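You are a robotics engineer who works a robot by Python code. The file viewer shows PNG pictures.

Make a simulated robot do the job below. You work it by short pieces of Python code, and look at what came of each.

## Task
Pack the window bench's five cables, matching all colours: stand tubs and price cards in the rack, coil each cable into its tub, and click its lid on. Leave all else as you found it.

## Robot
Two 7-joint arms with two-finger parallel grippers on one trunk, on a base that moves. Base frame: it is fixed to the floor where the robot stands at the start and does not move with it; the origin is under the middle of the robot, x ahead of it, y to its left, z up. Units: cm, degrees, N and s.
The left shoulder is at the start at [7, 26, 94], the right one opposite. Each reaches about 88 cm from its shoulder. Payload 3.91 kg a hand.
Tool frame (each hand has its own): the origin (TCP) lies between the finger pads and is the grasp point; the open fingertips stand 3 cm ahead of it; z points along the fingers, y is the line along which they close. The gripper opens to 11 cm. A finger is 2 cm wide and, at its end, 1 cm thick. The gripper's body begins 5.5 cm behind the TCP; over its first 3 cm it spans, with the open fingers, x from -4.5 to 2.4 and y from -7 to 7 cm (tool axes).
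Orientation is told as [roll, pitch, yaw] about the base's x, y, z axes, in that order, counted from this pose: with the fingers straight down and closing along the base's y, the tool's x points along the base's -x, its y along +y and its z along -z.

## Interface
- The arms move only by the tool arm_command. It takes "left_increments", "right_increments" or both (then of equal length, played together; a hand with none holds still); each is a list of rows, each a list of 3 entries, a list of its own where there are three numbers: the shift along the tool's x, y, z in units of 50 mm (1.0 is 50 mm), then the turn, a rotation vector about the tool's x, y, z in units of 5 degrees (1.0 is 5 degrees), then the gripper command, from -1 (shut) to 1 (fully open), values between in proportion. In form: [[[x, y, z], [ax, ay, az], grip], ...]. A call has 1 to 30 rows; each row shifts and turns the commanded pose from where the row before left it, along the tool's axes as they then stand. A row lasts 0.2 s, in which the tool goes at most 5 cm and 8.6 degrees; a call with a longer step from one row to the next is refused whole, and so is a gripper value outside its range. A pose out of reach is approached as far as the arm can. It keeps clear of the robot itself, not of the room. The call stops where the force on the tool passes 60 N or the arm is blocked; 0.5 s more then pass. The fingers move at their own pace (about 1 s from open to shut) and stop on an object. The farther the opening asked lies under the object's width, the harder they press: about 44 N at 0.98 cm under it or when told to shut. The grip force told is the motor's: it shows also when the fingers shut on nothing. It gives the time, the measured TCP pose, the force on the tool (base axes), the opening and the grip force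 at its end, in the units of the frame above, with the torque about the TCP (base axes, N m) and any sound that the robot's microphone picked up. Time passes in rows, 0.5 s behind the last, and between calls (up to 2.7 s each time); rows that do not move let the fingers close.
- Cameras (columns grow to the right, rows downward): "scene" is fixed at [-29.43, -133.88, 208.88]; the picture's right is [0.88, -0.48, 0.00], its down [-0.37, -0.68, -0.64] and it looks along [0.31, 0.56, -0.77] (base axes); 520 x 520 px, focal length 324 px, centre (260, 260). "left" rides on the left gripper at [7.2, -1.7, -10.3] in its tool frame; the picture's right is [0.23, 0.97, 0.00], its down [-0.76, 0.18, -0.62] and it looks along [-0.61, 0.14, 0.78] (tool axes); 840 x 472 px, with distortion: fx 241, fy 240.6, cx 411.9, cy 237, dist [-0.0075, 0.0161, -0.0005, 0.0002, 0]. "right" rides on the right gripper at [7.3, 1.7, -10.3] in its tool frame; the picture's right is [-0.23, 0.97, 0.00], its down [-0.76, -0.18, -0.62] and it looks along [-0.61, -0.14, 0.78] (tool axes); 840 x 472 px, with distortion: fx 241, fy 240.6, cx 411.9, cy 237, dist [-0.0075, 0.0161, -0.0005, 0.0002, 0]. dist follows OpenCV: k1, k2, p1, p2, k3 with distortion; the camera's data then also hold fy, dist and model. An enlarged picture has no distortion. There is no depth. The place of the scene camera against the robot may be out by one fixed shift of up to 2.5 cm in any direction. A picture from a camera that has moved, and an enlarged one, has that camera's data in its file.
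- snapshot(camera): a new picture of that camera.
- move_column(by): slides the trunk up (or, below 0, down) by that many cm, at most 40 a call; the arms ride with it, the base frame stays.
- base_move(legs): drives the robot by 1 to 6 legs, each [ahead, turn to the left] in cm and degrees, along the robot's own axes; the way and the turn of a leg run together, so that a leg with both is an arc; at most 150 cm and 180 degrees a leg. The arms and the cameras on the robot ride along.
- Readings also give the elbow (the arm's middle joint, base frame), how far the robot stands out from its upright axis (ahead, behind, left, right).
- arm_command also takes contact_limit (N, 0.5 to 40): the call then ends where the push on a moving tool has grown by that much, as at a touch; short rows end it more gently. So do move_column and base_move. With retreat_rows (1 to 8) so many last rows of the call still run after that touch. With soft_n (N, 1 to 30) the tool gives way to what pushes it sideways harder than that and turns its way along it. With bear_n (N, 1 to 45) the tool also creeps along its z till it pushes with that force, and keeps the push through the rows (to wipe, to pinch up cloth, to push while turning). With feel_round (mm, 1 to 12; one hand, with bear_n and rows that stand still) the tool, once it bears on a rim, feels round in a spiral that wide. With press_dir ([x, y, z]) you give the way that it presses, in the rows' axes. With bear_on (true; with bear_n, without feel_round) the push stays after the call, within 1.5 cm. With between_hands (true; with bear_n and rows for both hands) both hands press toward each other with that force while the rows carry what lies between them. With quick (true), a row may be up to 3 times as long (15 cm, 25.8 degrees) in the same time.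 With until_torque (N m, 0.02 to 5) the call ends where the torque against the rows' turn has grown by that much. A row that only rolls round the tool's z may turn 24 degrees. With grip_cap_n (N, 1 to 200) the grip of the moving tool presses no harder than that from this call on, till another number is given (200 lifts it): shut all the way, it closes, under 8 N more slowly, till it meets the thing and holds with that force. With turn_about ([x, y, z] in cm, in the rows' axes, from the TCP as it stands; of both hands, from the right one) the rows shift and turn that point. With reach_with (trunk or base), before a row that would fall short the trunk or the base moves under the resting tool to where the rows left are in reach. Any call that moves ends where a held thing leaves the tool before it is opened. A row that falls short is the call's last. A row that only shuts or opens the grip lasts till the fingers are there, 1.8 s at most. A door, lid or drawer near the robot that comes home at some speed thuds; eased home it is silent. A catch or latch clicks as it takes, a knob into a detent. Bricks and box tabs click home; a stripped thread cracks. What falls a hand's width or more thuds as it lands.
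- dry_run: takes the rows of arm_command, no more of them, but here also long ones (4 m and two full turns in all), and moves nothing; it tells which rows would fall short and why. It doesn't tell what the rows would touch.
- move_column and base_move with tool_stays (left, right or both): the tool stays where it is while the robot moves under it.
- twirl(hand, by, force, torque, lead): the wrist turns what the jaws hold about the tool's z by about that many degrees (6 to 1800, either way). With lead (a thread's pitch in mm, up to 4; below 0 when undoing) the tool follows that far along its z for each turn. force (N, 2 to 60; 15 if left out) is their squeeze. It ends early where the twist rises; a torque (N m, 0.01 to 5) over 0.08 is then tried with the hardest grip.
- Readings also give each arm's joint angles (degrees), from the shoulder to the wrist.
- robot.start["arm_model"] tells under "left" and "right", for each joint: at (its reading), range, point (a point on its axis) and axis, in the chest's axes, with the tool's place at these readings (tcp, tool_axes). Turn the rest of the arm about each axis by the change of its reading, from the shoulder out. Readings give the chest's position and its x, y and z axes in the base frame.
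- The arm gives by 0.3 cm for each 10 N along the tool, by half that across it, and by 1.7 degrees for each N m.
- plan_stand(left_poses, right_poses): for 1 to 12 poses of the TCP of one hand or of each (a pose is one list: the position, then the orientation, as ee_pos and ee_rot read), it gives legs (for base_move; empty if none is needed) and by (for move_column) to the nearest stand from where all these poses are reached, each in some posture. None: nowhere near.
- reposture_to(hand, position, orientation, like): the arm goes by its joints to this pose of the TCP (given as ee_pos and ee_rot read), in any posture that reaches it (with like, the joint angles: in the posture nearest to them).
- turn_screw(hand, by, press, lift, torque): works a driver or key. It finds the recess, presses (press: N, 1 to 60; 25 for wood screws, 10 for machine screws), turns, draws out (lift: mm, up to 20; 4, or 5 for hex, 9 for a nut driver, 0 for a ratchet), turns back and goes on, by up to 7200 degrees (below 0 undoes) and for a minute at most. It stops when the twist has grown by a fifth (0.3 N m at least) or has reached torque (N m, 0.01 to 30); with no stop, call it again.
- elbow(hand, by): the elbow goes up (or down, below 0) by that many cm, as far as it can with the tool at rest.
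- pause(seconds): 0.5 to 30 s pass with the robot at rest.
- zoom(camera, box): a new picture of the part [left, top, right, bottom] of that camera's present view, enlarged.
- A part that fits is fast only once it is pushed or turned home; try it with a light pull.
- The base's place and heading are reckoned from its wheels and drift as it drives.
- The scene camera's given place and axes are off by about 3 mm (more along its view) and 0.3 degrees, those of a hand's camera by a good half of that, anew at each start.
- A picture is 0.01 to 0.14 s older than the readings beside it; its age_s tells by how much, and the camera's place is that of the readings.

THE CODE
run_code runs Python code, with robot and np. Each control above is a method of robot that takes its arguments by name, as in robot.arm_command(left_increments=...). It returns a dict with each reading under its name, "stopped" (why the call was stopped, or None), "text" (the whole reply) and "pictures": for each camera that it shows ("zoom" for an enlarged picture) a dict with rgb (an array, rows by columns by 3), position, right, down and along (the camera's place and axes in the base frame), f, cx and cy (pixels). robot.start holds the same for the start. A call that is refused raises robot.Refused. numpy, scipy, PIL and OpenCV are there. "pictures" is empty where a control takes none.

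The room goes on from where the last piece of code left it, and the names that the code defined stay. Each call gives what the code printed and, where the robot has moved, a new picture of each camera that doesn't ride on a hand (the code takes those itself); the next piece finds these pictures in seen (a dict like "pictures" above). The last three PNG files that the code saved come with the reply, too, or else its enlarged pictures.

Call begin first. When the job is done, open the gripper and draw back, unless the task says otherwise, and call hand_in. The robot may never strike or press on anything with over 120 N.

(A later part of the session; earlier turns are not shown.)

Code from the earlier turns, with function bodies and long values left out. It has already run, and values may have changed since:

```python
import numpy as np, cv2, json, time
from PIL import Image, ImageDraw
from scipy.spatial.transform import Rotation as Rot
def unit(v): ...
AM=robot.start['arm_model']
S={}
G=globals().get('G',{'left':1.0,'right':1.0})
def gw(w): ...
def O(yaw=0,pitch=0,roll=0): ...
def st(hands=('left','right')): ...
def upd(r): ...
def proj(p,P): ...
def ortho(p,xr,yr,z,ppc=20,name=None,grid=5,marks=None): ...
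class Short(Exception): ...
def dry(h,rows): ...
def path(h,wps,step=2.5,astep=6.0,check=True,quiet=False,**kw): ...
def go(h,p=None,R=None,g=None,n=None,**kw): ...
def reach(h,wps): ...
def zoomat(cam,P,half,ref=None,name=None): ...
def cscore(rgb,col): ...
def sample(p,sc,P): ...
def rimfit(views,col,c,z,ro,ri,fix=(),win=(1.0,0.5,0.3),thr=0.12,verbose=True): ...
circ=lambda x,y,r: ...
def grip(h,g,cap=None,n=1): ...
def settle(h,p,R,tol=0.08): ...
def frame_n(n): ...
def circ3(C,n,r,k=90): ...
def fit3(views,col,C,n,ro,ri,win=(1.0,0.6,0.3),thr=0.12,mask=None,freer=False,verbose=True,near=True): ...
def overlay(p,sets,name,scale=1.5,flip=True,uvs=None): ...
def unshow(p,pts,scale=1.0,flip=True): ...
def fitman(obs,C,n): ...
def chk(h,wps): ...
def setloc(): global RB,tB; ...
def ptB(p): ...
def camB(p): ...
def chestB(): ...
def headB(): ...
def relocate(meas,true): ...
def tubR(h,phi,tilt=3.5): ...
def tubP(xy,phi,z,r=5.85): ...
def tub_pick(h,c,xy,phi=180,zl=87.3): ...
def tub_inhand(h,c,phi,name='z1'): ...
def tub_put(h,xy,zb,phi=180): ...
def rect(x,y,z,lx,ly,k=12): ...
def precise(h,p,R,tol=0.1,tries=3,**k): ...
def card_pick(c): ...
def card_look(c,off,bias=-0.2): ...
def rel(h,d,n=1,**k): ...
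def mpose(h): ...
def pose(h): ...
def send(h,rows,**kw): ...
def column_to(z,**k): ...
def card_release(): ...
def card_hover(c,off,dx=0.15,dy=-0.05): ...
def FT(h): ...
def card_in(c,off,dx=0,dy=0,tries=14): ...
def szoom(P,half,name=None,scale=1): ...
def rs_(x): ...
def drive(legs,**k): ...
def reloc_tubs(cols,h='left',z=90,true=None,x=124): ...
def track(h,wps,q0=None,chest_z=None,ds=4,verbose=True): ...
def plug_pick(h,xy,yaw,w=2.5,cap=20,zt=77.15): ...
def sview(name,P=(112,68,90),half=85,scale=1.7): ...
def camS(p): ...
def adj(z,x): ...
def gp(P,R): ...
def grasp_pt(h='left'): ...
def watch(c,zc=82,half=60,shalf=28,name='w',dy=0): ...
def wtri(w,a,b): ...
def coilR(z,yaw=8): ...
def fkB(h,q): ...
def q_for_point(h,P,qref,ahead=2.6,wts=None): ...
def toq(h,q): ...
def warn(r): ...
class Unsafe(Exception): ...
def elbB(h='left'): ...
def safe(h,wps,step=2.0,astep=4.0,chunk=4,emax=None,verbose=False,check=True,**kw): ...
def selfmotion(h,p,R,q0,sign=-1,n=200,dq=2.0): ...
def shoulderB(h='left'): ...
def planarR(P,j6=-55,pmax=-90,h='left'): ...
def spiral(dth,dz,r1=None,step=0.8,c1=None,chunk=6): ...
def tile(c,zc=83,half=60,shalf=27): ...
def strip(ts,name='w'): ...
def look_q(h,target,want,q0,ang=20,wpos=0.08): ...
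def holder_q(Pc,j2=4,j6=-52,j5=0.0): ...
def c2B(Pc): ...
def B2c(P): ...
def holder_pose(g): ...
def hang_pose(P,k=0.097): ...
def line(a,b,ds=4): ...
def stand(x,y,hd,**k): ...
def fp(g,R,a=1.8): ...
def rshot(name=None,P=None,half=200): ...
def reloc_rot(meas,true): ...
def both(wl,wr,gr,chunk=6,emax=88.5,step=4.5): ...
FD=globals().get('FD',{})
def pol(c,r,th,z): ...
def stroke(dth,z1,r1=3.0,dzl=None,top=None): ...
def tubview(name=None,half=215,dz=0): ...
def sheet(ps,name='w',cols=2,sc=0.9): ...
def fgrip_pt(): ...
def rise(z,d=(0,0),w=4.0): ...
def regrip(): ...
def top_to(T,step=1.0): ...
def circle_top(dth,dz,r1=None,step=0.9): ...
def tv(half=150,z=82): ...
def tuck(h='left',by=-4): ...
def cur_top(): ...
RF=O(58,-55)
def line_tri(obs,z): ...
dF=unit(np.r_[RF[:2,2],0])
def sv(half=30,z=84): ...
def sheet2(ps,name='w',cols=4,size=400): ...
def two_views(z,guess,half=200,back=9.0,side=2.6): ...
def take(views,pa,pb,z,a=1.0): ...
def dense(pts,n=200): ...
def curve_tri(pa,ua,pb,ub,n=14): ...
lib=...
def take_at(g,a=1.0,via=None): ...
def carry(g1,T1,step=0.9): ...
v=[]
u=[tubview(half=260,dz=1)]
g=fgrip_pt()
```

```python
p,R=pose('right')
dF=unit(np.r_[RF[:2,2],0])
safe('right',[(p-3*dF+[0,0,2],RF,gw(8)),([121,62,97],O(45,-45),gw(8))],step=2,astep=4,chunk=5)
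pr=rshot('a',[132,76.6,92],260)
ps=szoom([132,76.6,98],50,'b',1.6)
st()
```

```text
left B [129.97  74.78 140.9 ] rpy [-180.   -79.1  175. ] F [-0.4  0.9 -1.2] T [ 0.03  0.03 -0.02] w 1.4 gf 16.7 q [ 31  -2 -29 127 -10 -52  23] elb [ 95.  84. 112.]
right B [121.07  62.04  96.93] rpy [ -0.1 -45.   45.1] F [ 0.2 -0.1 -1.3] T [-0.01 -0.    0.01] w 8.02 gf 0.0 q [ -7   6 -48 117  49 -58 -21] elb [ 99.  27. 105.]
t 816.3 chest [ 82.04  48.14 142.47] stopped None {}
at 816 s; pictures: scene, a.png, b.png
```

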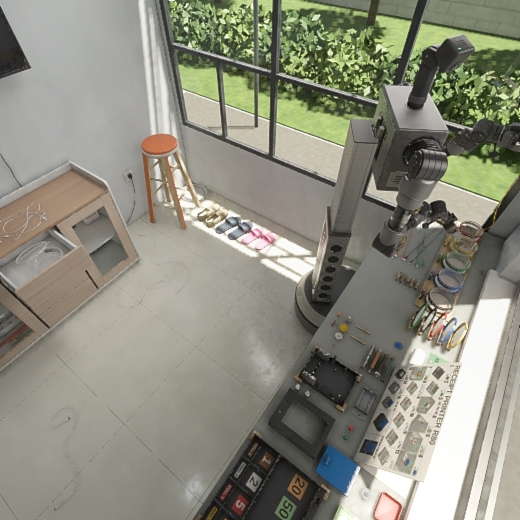

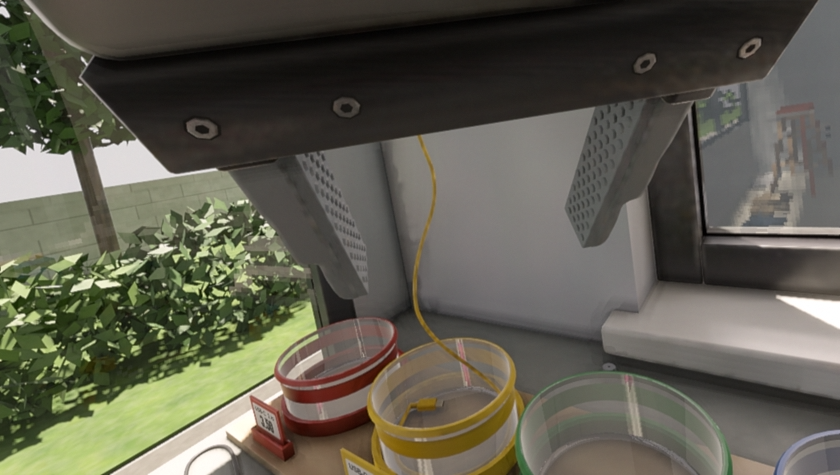

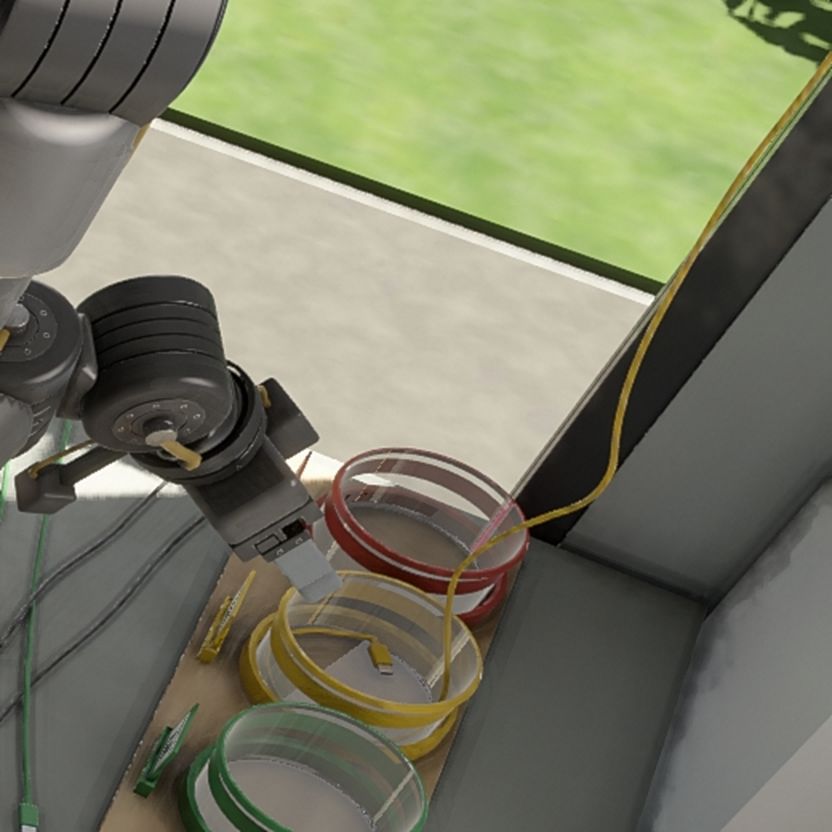

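```python
ua=unshow(pr,[(500,392),(470,367),(440,343),(420,315),(415,280),(422,240),(433,205),(433,175),(420,137)])
ub=unshow(ps,[(444,700),(447,640),(450,590),(462,565),(500,538),(560,513),(598,495),(613,460),(622,400),(650,335),(690,262),(735,190),(790,112),(830,60)],1.6,False)
cv=curve_tri(pr,ua,ps,ub,16); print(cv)
print(np.r_[0,np.cumsum(np.linalg.norm(np.diff(cv[:,:3],axis=0),axis=1))])
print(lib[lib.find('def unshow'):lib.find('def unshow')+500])
```

```text
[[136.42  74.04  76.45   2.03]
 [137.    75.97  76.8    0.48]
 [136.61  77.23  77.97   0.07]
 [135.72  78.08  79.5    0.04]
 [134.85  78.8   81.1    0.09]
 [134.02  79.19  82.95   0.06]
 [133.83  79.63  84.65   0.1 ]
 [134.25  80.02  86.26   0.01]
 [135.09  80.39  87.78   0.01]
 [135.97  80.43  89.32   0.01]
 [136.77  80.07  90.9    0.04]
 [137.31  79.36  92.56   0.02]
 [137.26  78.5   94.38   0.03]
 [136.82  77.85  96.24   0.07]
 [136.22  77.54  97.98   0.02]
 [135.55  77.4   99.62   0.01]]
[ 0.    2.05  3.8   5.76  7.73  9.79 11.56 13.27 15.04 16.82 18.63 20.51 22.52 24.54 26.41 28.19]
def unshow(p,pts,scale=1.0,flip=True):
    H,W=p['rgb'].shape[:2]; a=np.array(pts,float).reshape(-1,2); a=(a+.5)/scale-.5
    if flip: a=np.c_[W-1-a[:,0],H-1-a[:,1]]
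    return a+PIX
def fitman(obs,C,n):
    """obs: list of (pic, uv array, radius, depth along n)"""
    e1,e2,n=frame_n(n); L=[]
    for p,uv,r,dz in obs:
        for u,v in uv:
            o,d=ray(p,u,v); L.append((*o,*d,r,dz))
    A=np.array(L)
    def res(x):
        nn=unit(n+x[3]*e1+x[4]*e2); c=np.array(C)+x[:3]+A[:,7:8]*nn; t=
at 816 s; pictures: none, as the robot has not moved
```

```python
ok,p=take_at([135.3,77.4,100.3])
p2=rshot(None,[133,77,88],260)
sheet([p,p2]); st()
```

```text
w 0.26
left B [129.97  74.78 140.9 ] rpy [-180.   -79.1  175. ] F [0.1 0.4 0.1] T [-0.01  0.02  0.02] w 1.4 gf 16.6 q [ 31  -2 -29 127 -10 -52  23] elb [ 95.  84. 112.]
right B [134.97  76.65 100.88] rpy [ -0.  -55.1  58.1] F [-0.1  0.   1. ] T [ 0.01 -0.04  0.01] w 0.26 gf 25.1 q [ 18   4 -33  92  -7 -49  18] elb [114.  36. 107.]
t 825.2 chest [ 82.11  48.09 142.35] stopped None {}
at 825 s; pictures: scene, w.png
```

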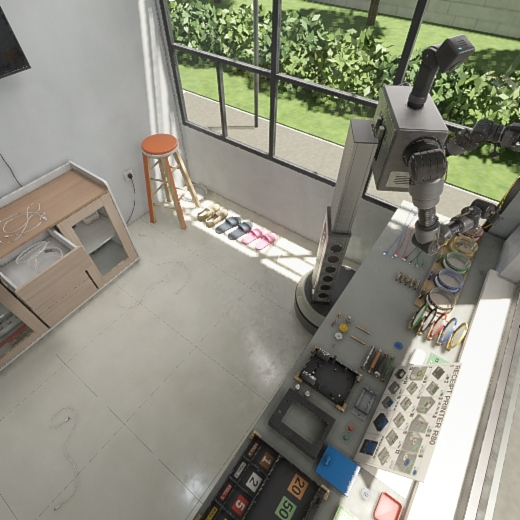

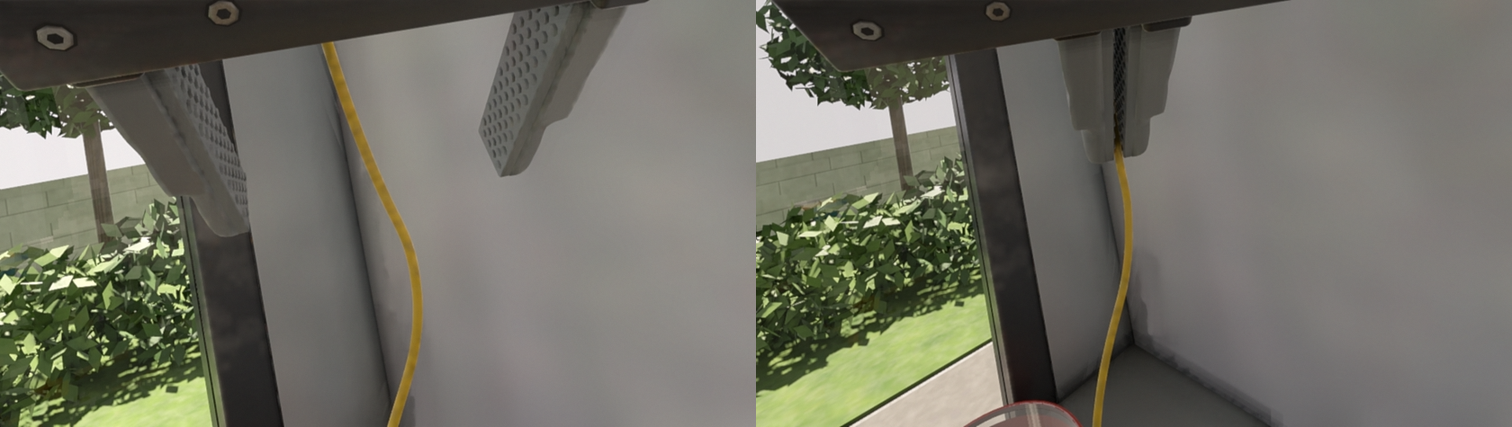

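```python
ims=[]; ss=[]
stroke(80,94.7,3.2); ims.append(tubview(half=260,dz=3)); ss.append(szoom([132,76.6,86],30))
stroke(80,89.1,3.3); ims.append(tubview(half=260,dz=1)); ss.append(szoom([132,76.6,86],30))
sheet(ims)
I=Image.new('RGB',(1040,520))
for i,s in enumerate(ss): I.paste(Image.fromarray(s['rgb']),(520*i,0))
I.save('b.png')
```

```text
stroke to th 92 top [132.   78.6 135.9] qL [ 24   0 -27 128  -5 -51  16] elb [ 91.  82. 109.] F [-0.7  0.4  0. ]
stroke to th 172 top [130.1  76.9 130.3] qL [ 18   2 -29 129  -5 -52  13] elb [ 87.  80. 107.] F [ 0.3 -1.2  0.4]
at 830 s; pictures: scene, w.png, b.png
```

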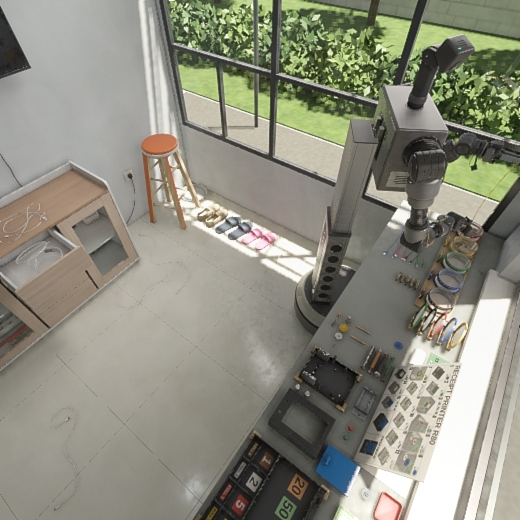

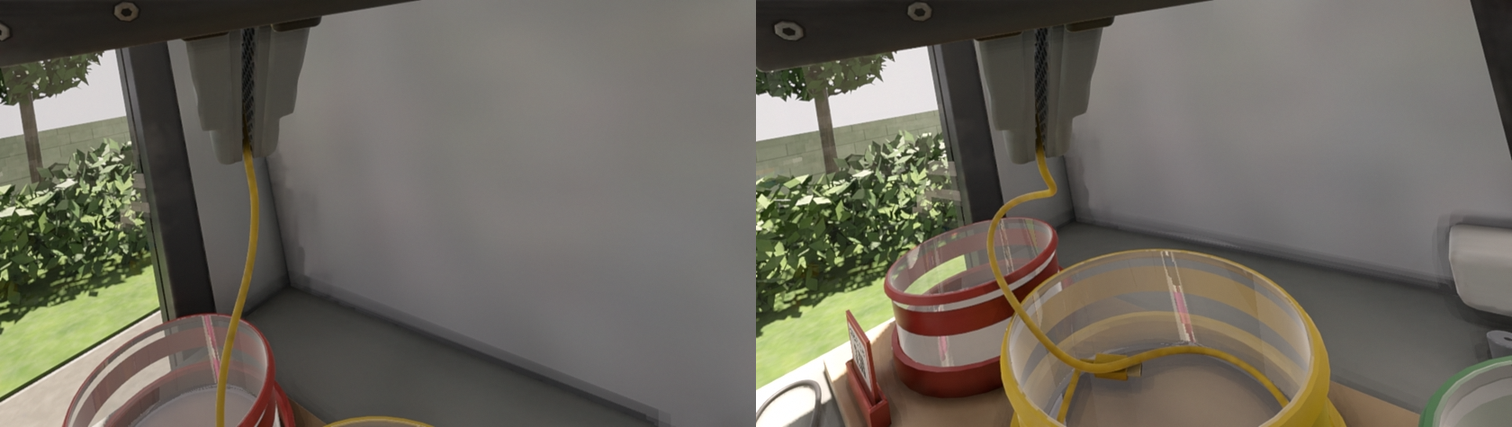

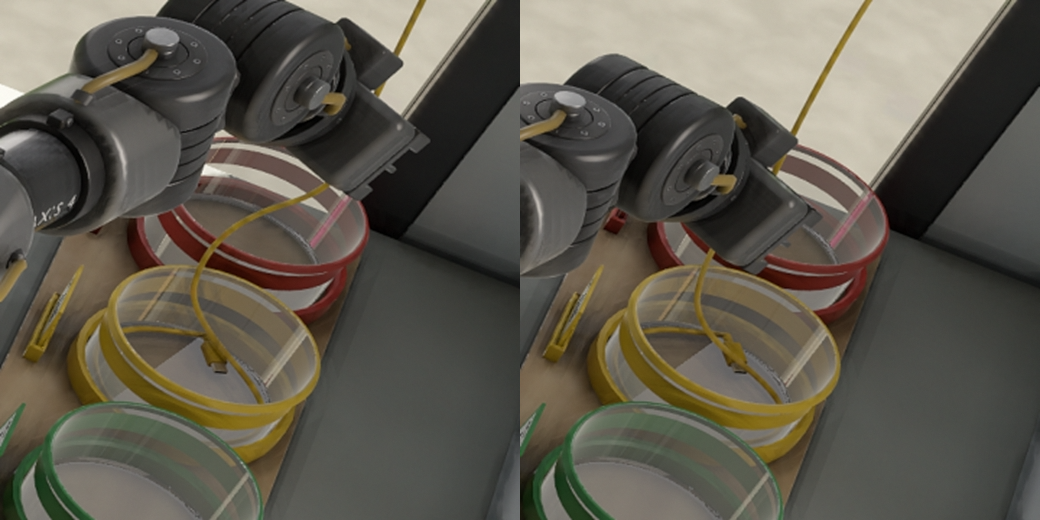

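```python
ims=[]; ss=[]
stroke(55,86.6,3.4); ims.append(tubview(half=260,dz=1)); ss.append(szoom([132,76.6,86],30))
stroke(50,83.6,3.4); ims.append(tubview(half=260,dz=1)); ss.append(szoom([132,76.6,86],30))
sheet(ims)
def ssheet(ss,name='b'):
    I=Image.new('RGB',(520*len(ss),520))
    for i,s in enumerate(ss): I.paste(Image.fromarray(s['rgb']),(520*i,0))
    I.save(name+'.png')
ssheet(ss)
```

```text
stroke to th 228 top [130.8  75.2 127.7] qL [ 15   0 -30 126  -4 -49  11] elb [ 87.  79. 106.] F [-0.2  0.3  0.3]
stroke to th 278 top [132.4  74.7 124.7] qL [ 14   0 -31 121  -4 -42  11] elb [ 86.  79. 106.] F [-0.2 -0.   0.6]
at 833 s; pictures: scene, w.png, b.png
```

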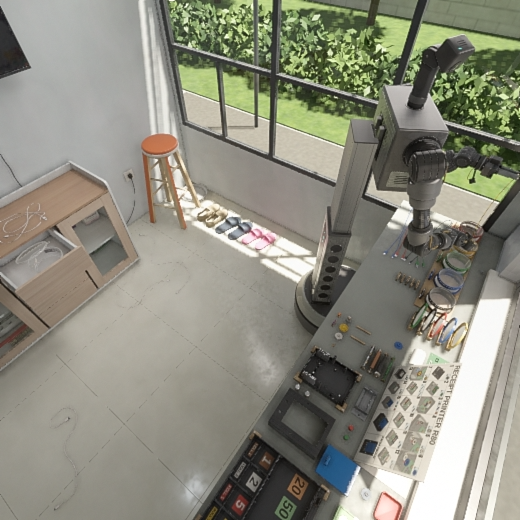

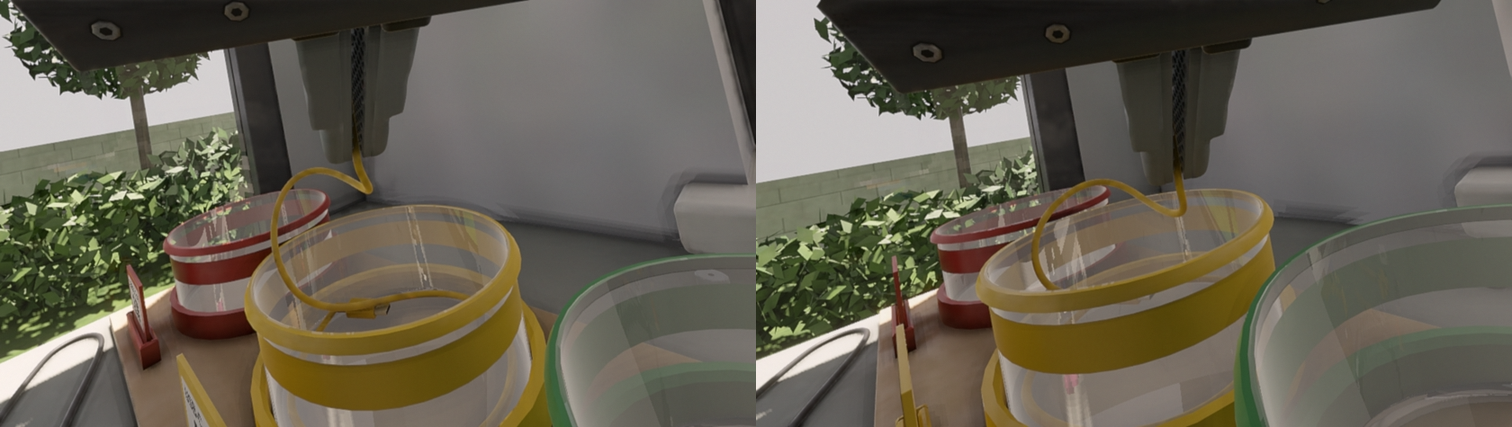

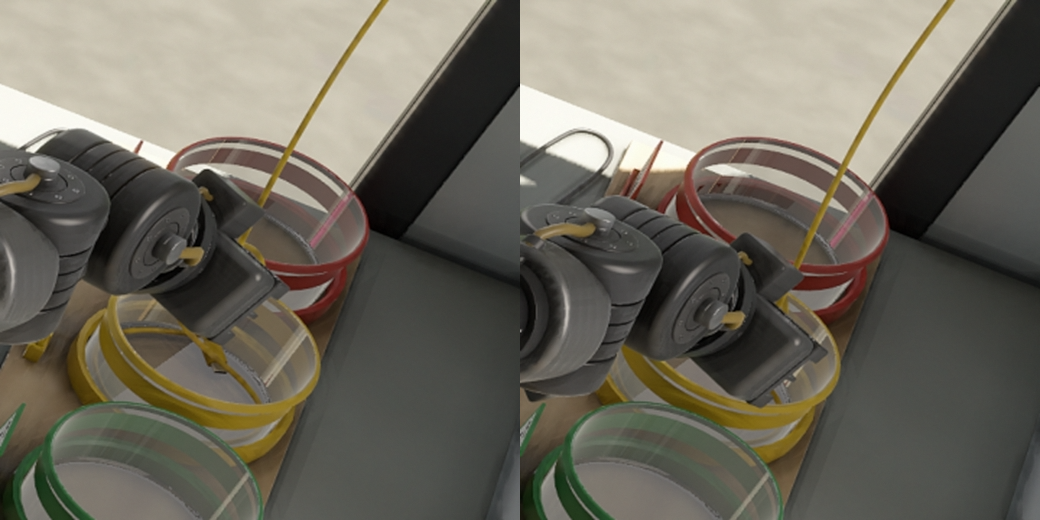

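```python
print(AM['left']['range'])
grip('right',gw(5),n=1); p0=tubview(half=260,dz=3)
grip('right',gw(8),n=1)
p,R=pose('right')
safe('right',[(p-5*dF+[0,0,1.5],RF,gw(8))],step=1.5,chunk=5); p1=tubview(half=260,dz=3)
sheet([p0,p1]); ps=szoom([132,76.6,92],42,'b',1.6)
```

```text
[[-66.0, 170.0], [-7.0, 147.0], [-147.0, 147.0], [2.0, 144.0], [-84.0, 84.0], [-108.0, 115.0], [-172.0, 172.0]]
at 836 s; pictures: scene, w.png, b.png
```

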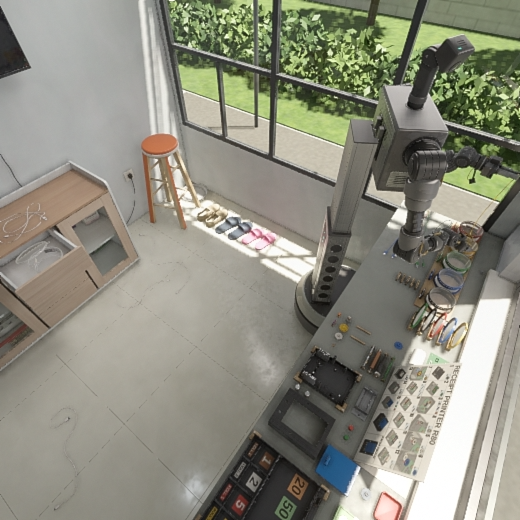

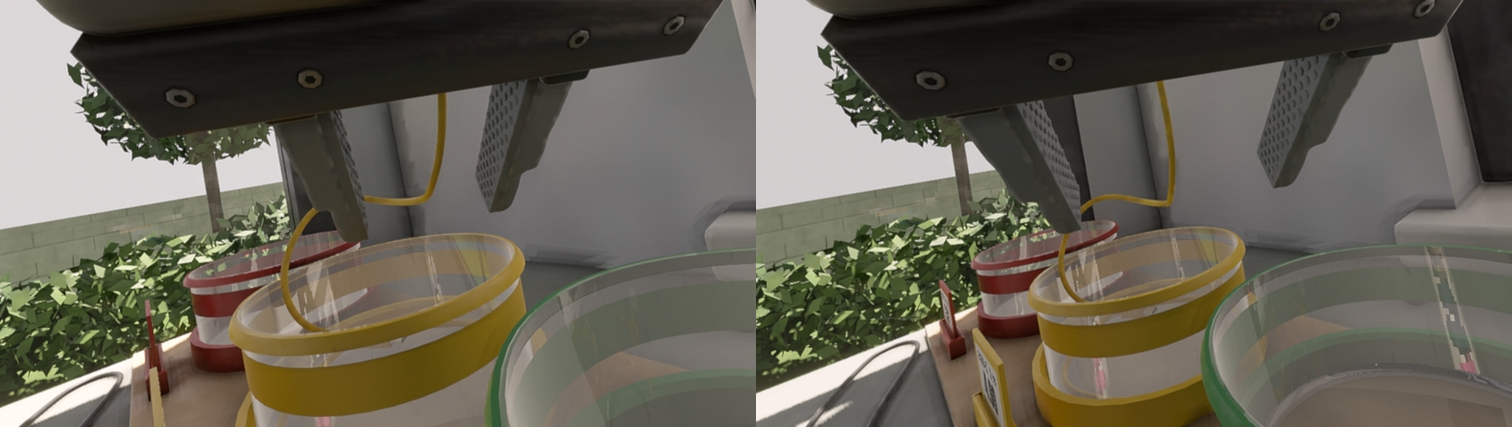

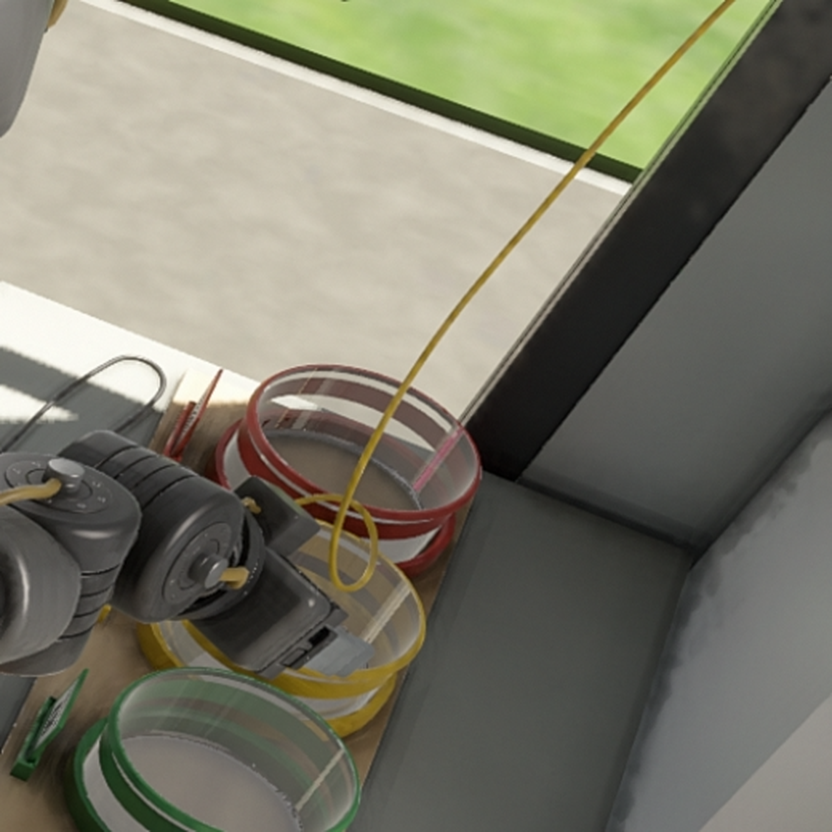

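```python
p,R=pose('right')
safe('right',[(p-3*dF+[0,0,2],RF,gw(8)),([122,65,92],O(50,-35),gw(8))],step=2,astep=4,chunk=5)
pr=rshot('a',[132,76.6,82],160)
ps=szoom([132,76.6,84],24,'b',1.6)
st()
```

```text
left B [129.8   74.84 124.74] rpy [-14.8 -89.9  11.5] F [0.5 0.5 0.7] T [-0.02 -0.02  0.  ] w 1.4 gf 16.6 q [ 14   0 -31 121  -4 -42  11] elb [ 86.  80. 106.]
right B [122.    64.96  92.03] rpy [ -0. -35.  50.] F [-0.4 -0.   0.5] T [ 0.02 -0.05  0.  ] w 7.98 gf 0.1 q [  2  10 -49 106  25 -68   5] elb [107.  28. 105.]
t 839.0 chest [ 82.    48.03 142.32] stopped None {}
at 839 s; pictures: scene, a.png, b.png
```

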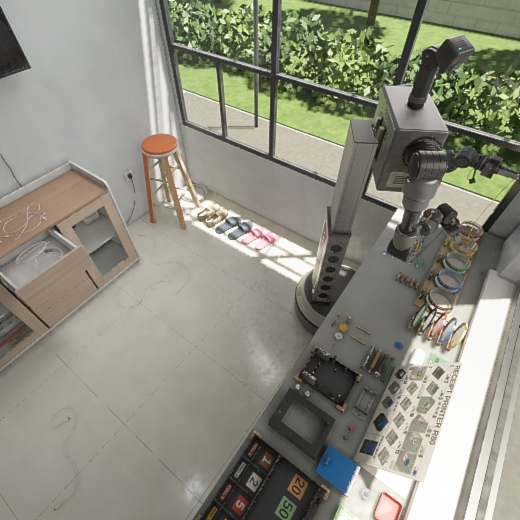

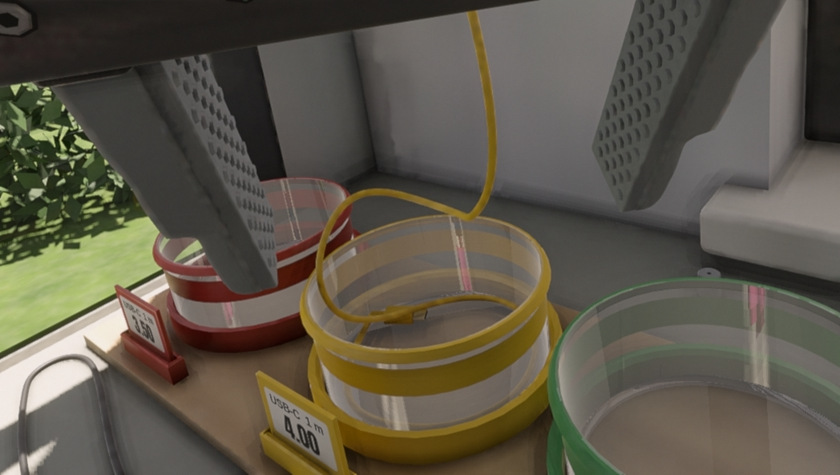

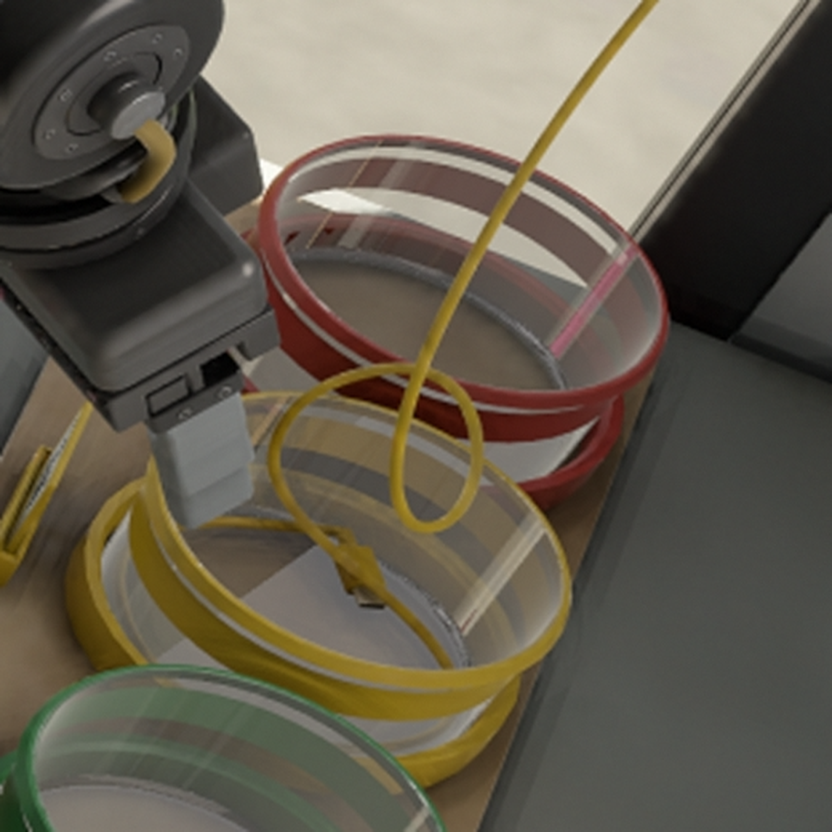

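```python
f=rimfit([pr],'yellow',(132.1,76.65),80.0,6.02,5.74,fix=('z','ri','ro'),win=(0.8,0.5,0.3))
add='''
def rim_pose(c,th,dz=0.0,pitch=-38,out=3.0,r=5.86,a=2.2):
    R=O(th-270,pitch); t=np.array([-np.sin(np.radians(th)),np.cos(np.radians(th)),0])
    R=Rot.from_rotvec(t*np.radians(out)).as_matrix()@R
    return pol(c,r,th,79.9+dz)-a*R[:,2],R
def ssheet(ss,name='b'):
    I=Image.new('RGB',(520*len(ss),520))
    for i,s in enumerate(ss): I.paste(Image.fromarray(s['rgb']),(520*i,0))
    I.save(name+'.png')
'''
lib+=add; exec(add)
print(rim_pose([0,0],270)[1])
track('right',[pose('right')]+[rim_pose(FD['c'],t) for t in (300,330,360,380,360,330,300,270,250,235)])
```

```text
yellow {'x': 132.07, 'y': 76.59, 'z': 80.0, 'ro': 6.02, 'ri': 5.74} n [87] med 0.03
[[-0.79 -0.    0.62]
 [ 0.03  1.    0.04]
 [-0.61  0.05 -0.79]]
[122.    64.96  92.03] [ -0. -35.  50.] [  3.  10. -49. 106.  24. -68.   7.] m 17.0 e 0.0 0.0 elb [107.  27. 105.]
[133.9   70.82  81.63] [  4. -38.  28.] [ 16.  -2. -40.  61.  19. -43.  26.] m 5.0 e 0.0 0.0 elb [110.  39. 107.]
[136.58  72.5   81.63] [  4. -38.  58.] [ 25.   4. -36.  54. -17. -32.  24.] m 11.0 e 0.0 0.0 elb [117.  38. 109.]
[138.05  75.3   81.63] [  4. -38.  88.] [ 51.  -4. -99.  13. -23.  23.  55.] m 3.0 e 0.0 0.0 elb [123.  48. 118.]
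[138.16  77.41  81.63] [  4. -38. 108.] [  53.   -6. -137.   10.   -0.   39.   80.] m 1.0 e 2.3 4.4 elb [123.  49. 118.]
[138.05  75.3   81.63] [  4. -38.  88.] [  55.   -1. -129.   24.   -2.   22.   88.] m 6.0 e 0.0 0.0 elb [125.  47. 119.]
[136.58  72.5   81.63] [  4. -38.  58.] [  56.    9. -120.   55.   -5.  -18.  102.] m 16.0 e 0.0 0.0 elb [129.  41. 120.]
[133.9   70.82  81.63] [  4. -38.  28.] [  49.    9. -106.   62.  -11.  -48.  117.] m 16.0 e 0.0 0.0 elb [127.  41. 117.]
[130.75  70.7   81.63] [  4. -38.  -2.] [ 39.   0. -89.  55. -10. -70. 124.] m 7.0 e 0.0 0.0 elb [120.  44. 113.]
[128.79  71.52  81.63] [  4. -38. -22.] [ 36.  -7. -80.  46.  -5. -79. 128.] m 0.0 e 0.6 1.5 elb [116.  47. 112.]
[127.58  72.55  81.63] [  4. -38. -37.] [ 34.  -7. -74.  49.  -7. -84. 138.] m 0.0 e 2.4 6.6 elb [116.  47. 112.]
at 839 s; pictures: none, as the robot has not moved
```

```python
add='''
def rim_pose(c,th,dz=0.0,pitch=-35,out=3.0,r=5.86,a=2.2,cw=True):
    R=O(th-90 if cw else th-270,pitch); t=np.array([-np.sin(np.radians(th)),np.cos(np.radians(th)),0])
    R=Rot.from_rotvec(t*np.radians(out)).as_matrix()@R
    return pol(c,r,th,79.9+dz)-a*R[:,2],R
'''
lib+=add; exec(add)
FD['c']=np.array([132.08,76.6])
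print(rim_pose([0,0],180)[1])
track('right',[pose('right')]+[rim_pose(FD['c'],t) for t in (140,160,180,200,215,230,200,170,140,120,105,90)])
print(fkB('right',S['right_joint angles'])[2].round(1), pose('right')[0])
print(fkB('left',S['left_joint angles'])[2].round(1))
```

```text
[[ 0.03 -1.    0.04]
 [-0.82  0.    0.57]
 [-0.57 -0.05 -0.82]]
[122.    64.96  92.03] [ -0. -35.  50.] [  3.  10. -49. 106.  24. -68.   7.] m 17.0 e 0.0 0.0 elb [107.  27. 105.]
[126.71  79.46  81.7 ] [ -4. -35.  52.] [ 24.  -7. -57.  52.  10. -45.  30.] m 0.0 e 0.0 0.0 elb [112.  44. 109.]
[126.05  77.45  81.7 ] [ -4. -35.  72.] [ 25.   1. -56.  60. -10. -40.  27.] m 8.0 e 0.0 0.0 elb [115.  39. 109.]
[126.13  75.34  81.7 ] [ -4. -35.  92.] [ 29.   7. -56.  60. -28. -30.  23.] m 14.0 e 0.0 0.0 elb [119.  37. 110.]
[126.92  73.38  81.7 ] [ -4. -35. 112.] [ 37.   9. -63.  52. -41. -15.  16.] m 16.0 e 0.0 0.0 elb [123.  39. 113.]
[127.93  72.15  81.7 ] [ -4. -35. 127.] [ 45.   6. -72.  38. -48.   1.   7.] m 13.0 e 0.0 0.0 elb [125.  42. 116.]
[129.22  71.23  81.7 ] [ -4. -35. 142.] [  54.   -3. -109.   22.  -40.   34.   14.] m 4.0 e 0.0 0.0 elb [125.  48. 120.]
[126.92  73.38  81.7 ] [ -4. -35. 112.] [ 49.  11. -97.  56. -26.  -2.  42.] m 18.0 e 0.0 0.0 elb [128.  40. 117.]
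[126.    76.39  81.7 ] [ -4. -35.  82.] [ 42.   8. -91.  61. -16. -27.  60.] m 15.0 e 0.0 0.0 elb [124.  40. 114.]
[126.71  79.46  81.7 ] [ -4. -35.  52.] [ 37.  -2. -84.  52.  -6. -46.  70.] m 5.0 e 0.0 0.0 elb [119.  45. 113.]
[128.01  81.13  81.7 ] [ -4. -35.  32.] [ 39.  -7. -85.  46.  -5. -53.  88.] m 0.0 e 1.3 2.7 elb [118.  48. 114.]
[129.32  82.02  81.7 ] [ -4. -35.  17.] [ 40.  -7. -83.  46.  -7. -58. 100.] m 0.0 e 3.2 7.0 elb [118.  48. 114.]
[130.82  82.55  81.7 ] [ -4. -35.   2.] [ 40.  -7. -80.  46.  -9. -62. 111.] m 0.0 e 4.9 11.3 elb [118.  48. 114.]
[[ 97.5  35.4 142.3]
 [101.1  29.1 142.3]
 [102.5  27.7 131.2]
 [106.4  27.4 104.8]
 [110.6  50.4 105.9]
 [114.9  56.6 107.6]
 [116.9  59.  103.1]] [122.    64.96  92.03]
[[ 78.6  67.8 142.3]
 [ 74.9  74.  142.3]
 [ 77.2  75.5 131.3]
 [ 85.7  78.9 106.3]
 [104.9  77.2 119.6]
 [110.6  75.9 124.7]
 [116.1  75.6 124.7]]
at 839 s; pictures: none, as the robot has not moved
```

```python
for cz in (133,):
    print(cz)
    track('right',[pose('right')]+[rim_pose(FD['c'],t) for t in (160,180,200,215,230,245,200,170,140,130,120,105)],chest_z=cz)
    track('right',[pose('right')]+[rim_pose(FD['c'],t,cw=False) for t in (300,330,360,380,360,330,300,270,250,235)],chest_z=cz)
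```

```text
133
[122.    64.96  92.03] [ -0. -35.  50.] [ 16.  18. -60. 120.  19. -87.  25.] m 21.0 e 0.0 0.0 elb [116.  27.  98.]
[126.05  77.45  81.7 ] [ -4. -35.  72.] [ 16.  -2. -37.  81. -12. -60.  10.] m 5.0 e 0.0 0.0 elb [111.  39.  97.]
[126.13  75.34  81.7 ] [ -4. -35.  92.] [ 18.  -1. -24.  79. -44. -56.  10.] m 6.0 e 0.0 0.0 elb [112.  38.  98.]
[126.92  73.38  81.7 ] [ -4. -35. 112.] [ 26.   3. -25.  70. -66. -45.  10.] m 10.0 e 0.0 0.0 elb [118.  38. 100.]
[127.93  72.15  81.7 ] [ -4. -35. 127.] [ 35.   6. -30.  59. -74. -35.   2.] m 10.0 e 0.0 0.0 elb [123.  39. 103.]
[129.22  71.23  81.7 ] [ -4. -35. 142.] [ 44.   5. -37.  43. -78. -26. -12.] m 6.0 e 0.0 0.0 elb [126.  42. 108.]
[130.71  70.67  81.7 ] [ -4. -35. 157.] [ 62.  -1. -90.  23. -70.  24. -15.] m 6.0 e 0.0 0.0 elb [128.  49. 115.]
[126.92  73.38  81.7 ] [ -4. -35. 112.] [ 51.  18. -83.  76. -40. -15.  46.] m 25.0 e 0.0 0.0 elb [131.  36. 110.]
[126.    76.39  81.7 ] [ -4. -35.  82.] [ 46.  14. -82.  81. -30. -40.  67.] m 21.0 e 0.0 0.0 elb [128.  37. 107.]
[126.71  79.46  81.7 ] [ -4. -35.  52.] [ 40.   4. -76.  75. -19. -62.  77.] m 11.0 e 0.0 0.0 elb [123.  42. 105.]
[127.29  80.35  81.7 ] [ -4. -35.  42.] [ 39.   0. -75.  70. -13. -67.  78.] m 7.0 e 0.0 0.0 elb [121.  44. 104.]
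[128.01  81.13  81.7 ] [ -4. -35.  32.] [ 39.  -4. -74.  64.  -8. -71.  80.] m 3.0 e 0.0 0.0 elb [120.  46. 105.]
[129.32  82.02  81.7 ] [ -4. -35.  17.] [ 42.  -7. -75.  58. -13. -75.  97.] m 0.0 e 0.9 2.4 elb [120.  49. 106.]
[122.    64.96  92.03] [ -0. -35.  50.] [ 16.  18. -60. 120.  19. -87.  25.] m 21.0 e 0.0 0.0 elb [116.  27.  98.]
[133.96  70.81  81.7 ] [  4. -35.  28.] [ 21.   6. -48.  83.  13. -66.  38.] m 13.0 e 0.0 0.0 elb [115.  35.  98.]
[136.61  72.53  81.7 ] [  4. -35.  58.] [ 24.   6. -29.  75. -31. -53.  33.] m 13.0 e 0.0 0.0 elb [118.  36. 100.]
[138.03  75.34  81.7 ] [  4. -35.  88.] [ 39.   4. -29.  49. -53. -34.  18.] m 11.0 e 0.0 0.0 elb [124.  41. 106.]
[138.11  77.45  81.7 ] [  4. -35. 108.] [ 63.  -4. -95.  17. -46.  26.  35.] m 3.0 e 0.0 0.0 elb [127.  51. 115.]
[138.03  75.34  81.7 ] [  4. -35.  88.] [ 57.  13. -84.  55. -38.  -5.  58.] m 20.0 e 0.0 0.0 elb [131.  40. 113.]
[136.61  72.53  81.7 ] [  4. -35.  58.] [ 49.  19. -81.  75. -29. -35.  83.] m 26.0 e 0.0 0.0 elb [130.  35. 109.]
[133.96  70.81  81.7 ] [  4. -35.  28.] [ 40.  16. -73.  82. -23. -64.  97.] m 23.0 e 0.0 0.0 elb [126.  35. 105.]
[130.82  70.65  81.7 ] [  4. -35.  -2.] [ 35.   7. -72.  78.  -6. -87. 105.] m 14.0 e 0.0 0.0 elb [122.  39. 103.]
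[128.86  71.44  81.7 ] [  4. -35. -22.] [ 35.  -1. -72.  69.   2. -97. 113.] m 6.0 e 0.0 0.0 elb [119.  44. 103.]
[127.63  72.45  81.7 ] [  4. -35. -37.] [  36.   -7.  -68.   61.    1. -101.  124.] m 0.0 e 0.3 0.8 elb [117.  47. 103.]
at 839 s; pictures: none, as the robot has not moved
```

```python
c=FD['c']
top_to([135,79.5,126.5])
safe('right',[([122,66,90],O(70,-35),gw(3)),(*rim_pose(c,212,dz=5,r=8),gw(2.0)),(*rim_pose(c,212,dz=2.0),gw(1.8))],step=2,astep=5,chunk=5,verbose=True)
pr=rshot('a',[129,75,80],200)
ps=szoom([132,76.6,84],24,'b',1.6)
```

```text
[122.  66.  90.] q [ -2   3 -25 101 -22 -62   8] elb [103.  29. 105.]
    [123.8  68.4  88.5] q [  9   2 -16  86 -55 -54   8] elb [109.  33. 106.]
    [125.5  70.8  87. ] q [ 23   3 -20  65 -66 -44  -4] elb [117.  37. 109.]
    [127.7  72.4  83.6] q [ 32   1 -24  42 -59 -35 -20] elb [120.  41. 112.]
at 848 s; pictures: scene, a.png, b.png
```

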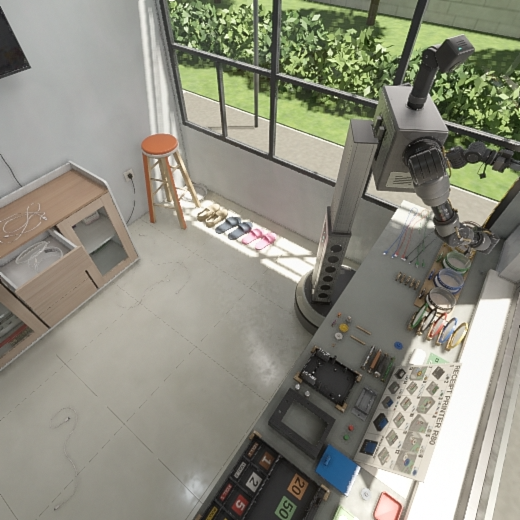

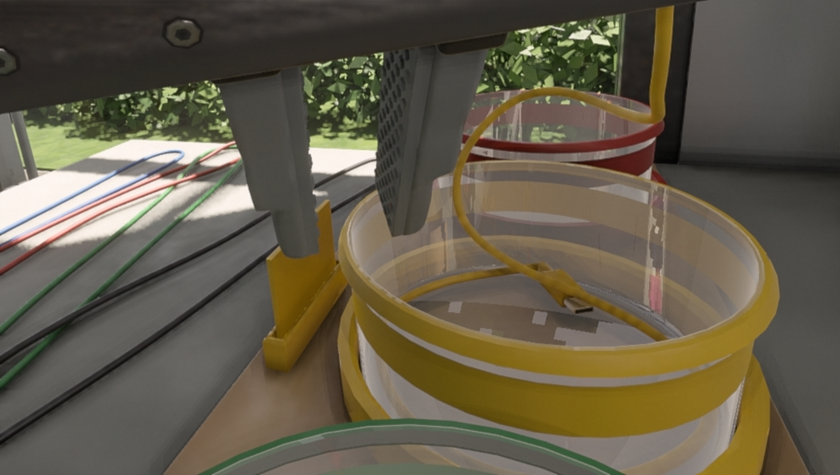

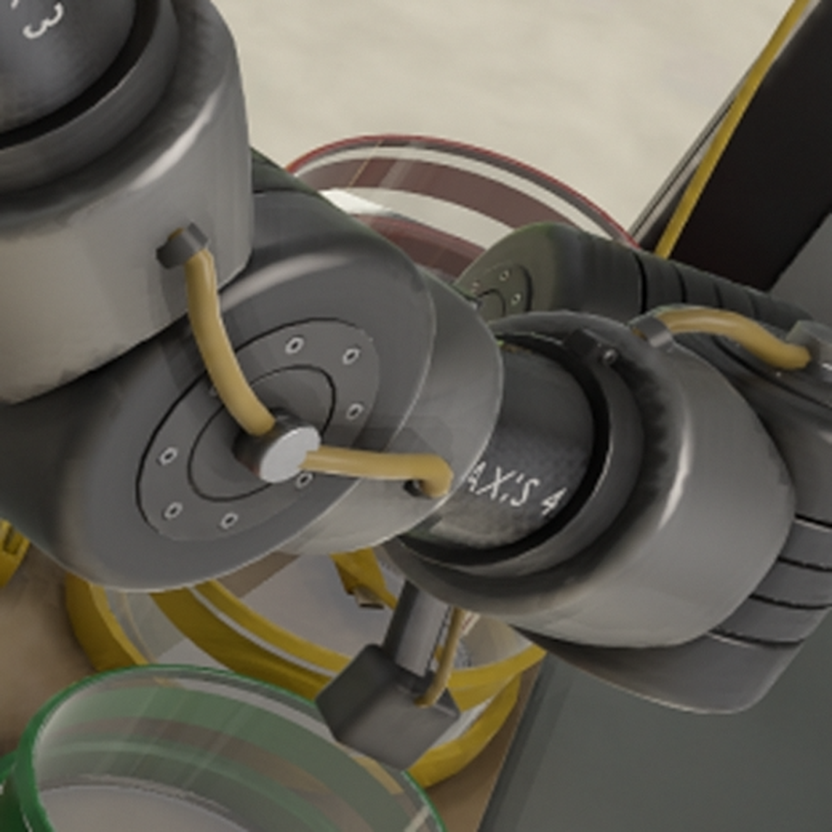

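```python
go('right',*rim_pose(c,212,dz=0),step=0.5,contact_limit=4); print(FT('right'))
grip('right',gw(0.1),cap=10,n=2); st('right')
for th in (200,188):
    path('right',[rim_pose(c,t) for t in np.linspace(th+12,th,4)[1:]],step=2,astep=6); print(th,FT('right'),S['right_gripper_width'])
pr=rshot('a',[129,75,80],200)
```

```text
(array([-0.04, -0.98, -0.7 ]), array([ 0.01, -0.03,  0.02]))
right B [127.73  72.44  81.68] rpy [ -3.7 -34.8 124.1] F [ 0.4 -0.7 -0.4] T [-0.    0.01  0.  ] w 0.74 gf 17.8 q [ 33   0 -25  36 -55 -32 -24] elb [120.  43. 112.]
t 851.0 chest [ 82.11  47.99 142.32] stopped None {}
200 (array([-0.23,  0.67, -0.3 ]), array([ 0.  , -0.01,  0.02])) 0.74
188 (array([-0.22, -0.  ,  0.1 ]), array([-0.02,  0.02,  0.02])) 0.74
at 853 s; pictures: scene, a.png
```

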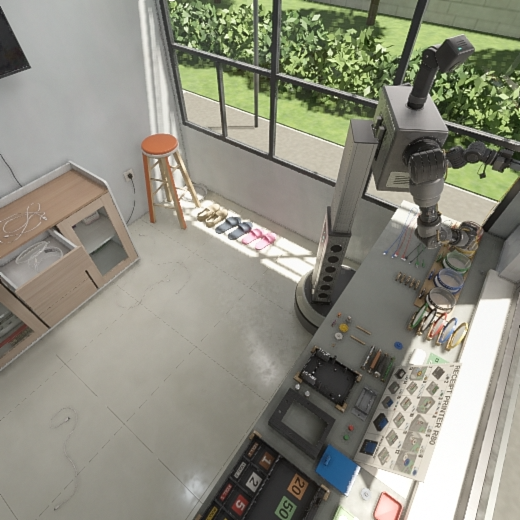

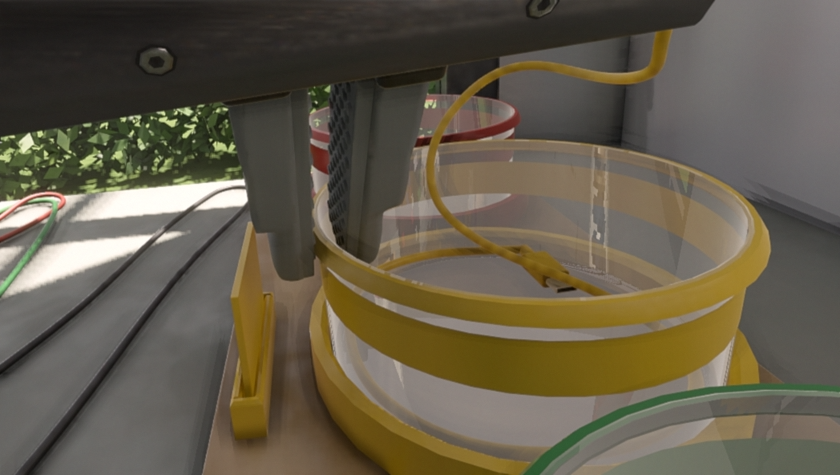

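```python
add='''
def spin_take(th=212):
    c=FD['c']; t0=FD.get('pth',th); n=max(1,int(np.ceil(abs(th-t0)/8)))
    if abs(th-t0)>1: path('right',[(*rim_pose(c,t,dz=2.0),gw(1.8)) for t in np.linspace(t0,th,n+1)[1:]],step=3,astep=8.4)
    r=go('right',*rim_pose(c,th,dz=0),step=0.7)
    F=FT('right')[0]
    if np.linalg.norm(F)>4: go('right',*rim_pose(c,th,dz=2)); raise Unsafe('landed %s'%F)
    grip('right',gw(0.35),cap=10,n=2); FD['pth']=th; w=S['right_gripper_width']
    if not 0.55<w<0.9: print('   pinch width',w)
def spin_to(th,T1=None,da=5.0):
    c=FD['c']; t0=FD['pth']; T0=np.array(FD['top'],float); n=max(1,int(np.ceil(abs(th-t0)/da))); ss=np.linspace(0,1,n+1)[1:]
    wr=[rim_pose(c,t0+(th-t0)*s) for s in ss]
    if T1 is None: path('right',wr,step=3,astep=8.4)
    else:
        T1=np.array(T1,float); both([hang_pose(T0+(T1-T0)*s) for s in ss],wr,G['right'],chunk=8); FD['top']=T1
    FD['pth']=th; FD['spun']=FD.get('spun',0)+t0-th; F=FT('right')[0]
    print('spun',FD['spun'],'top',np.round(FD['top'],1),'F',F.round(1),'w',S['right_gripper_width'],'elbL',elbB().round(0),'elbR',elbB('right').round(0))
    if np.linalg.norm(F)>8: raise Unsafe('force')
def spin_free():
    grip('right',gw(1.8),n=1); go('right',*rim_pose(FD['c'],FD['pth'],dz=2.0),step=1)
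def sview(): return rshot(None,np.r_[FD['c'],81],230)
'''
lib+=add; exec(add)
FD['pth']=188; FD['spun']=24; ims=[]
spin_to(145); ims.append(sview()); spin_free()
spin_take(212); ims.append(sview()); spin_to(145); ims.append(sview()); spin_free()
spin_take(212); ims.append(sview())
sheet(ims)
```

```text
spun 67 top [135.   79.5 126.5] F [ 0.7  0.4 -0.5] w 0.74 elbL [ 89.  81. 108.] elbR [111.  42. 108.]
spun 134 top [135.   79.5 126.5] F [ 0.6 -0.1 -0.6] w 0.62 elbL [ 89.  81. 108.] elbR [111.  43. 108.]
at 873 s; pictures: scene, w.png
```

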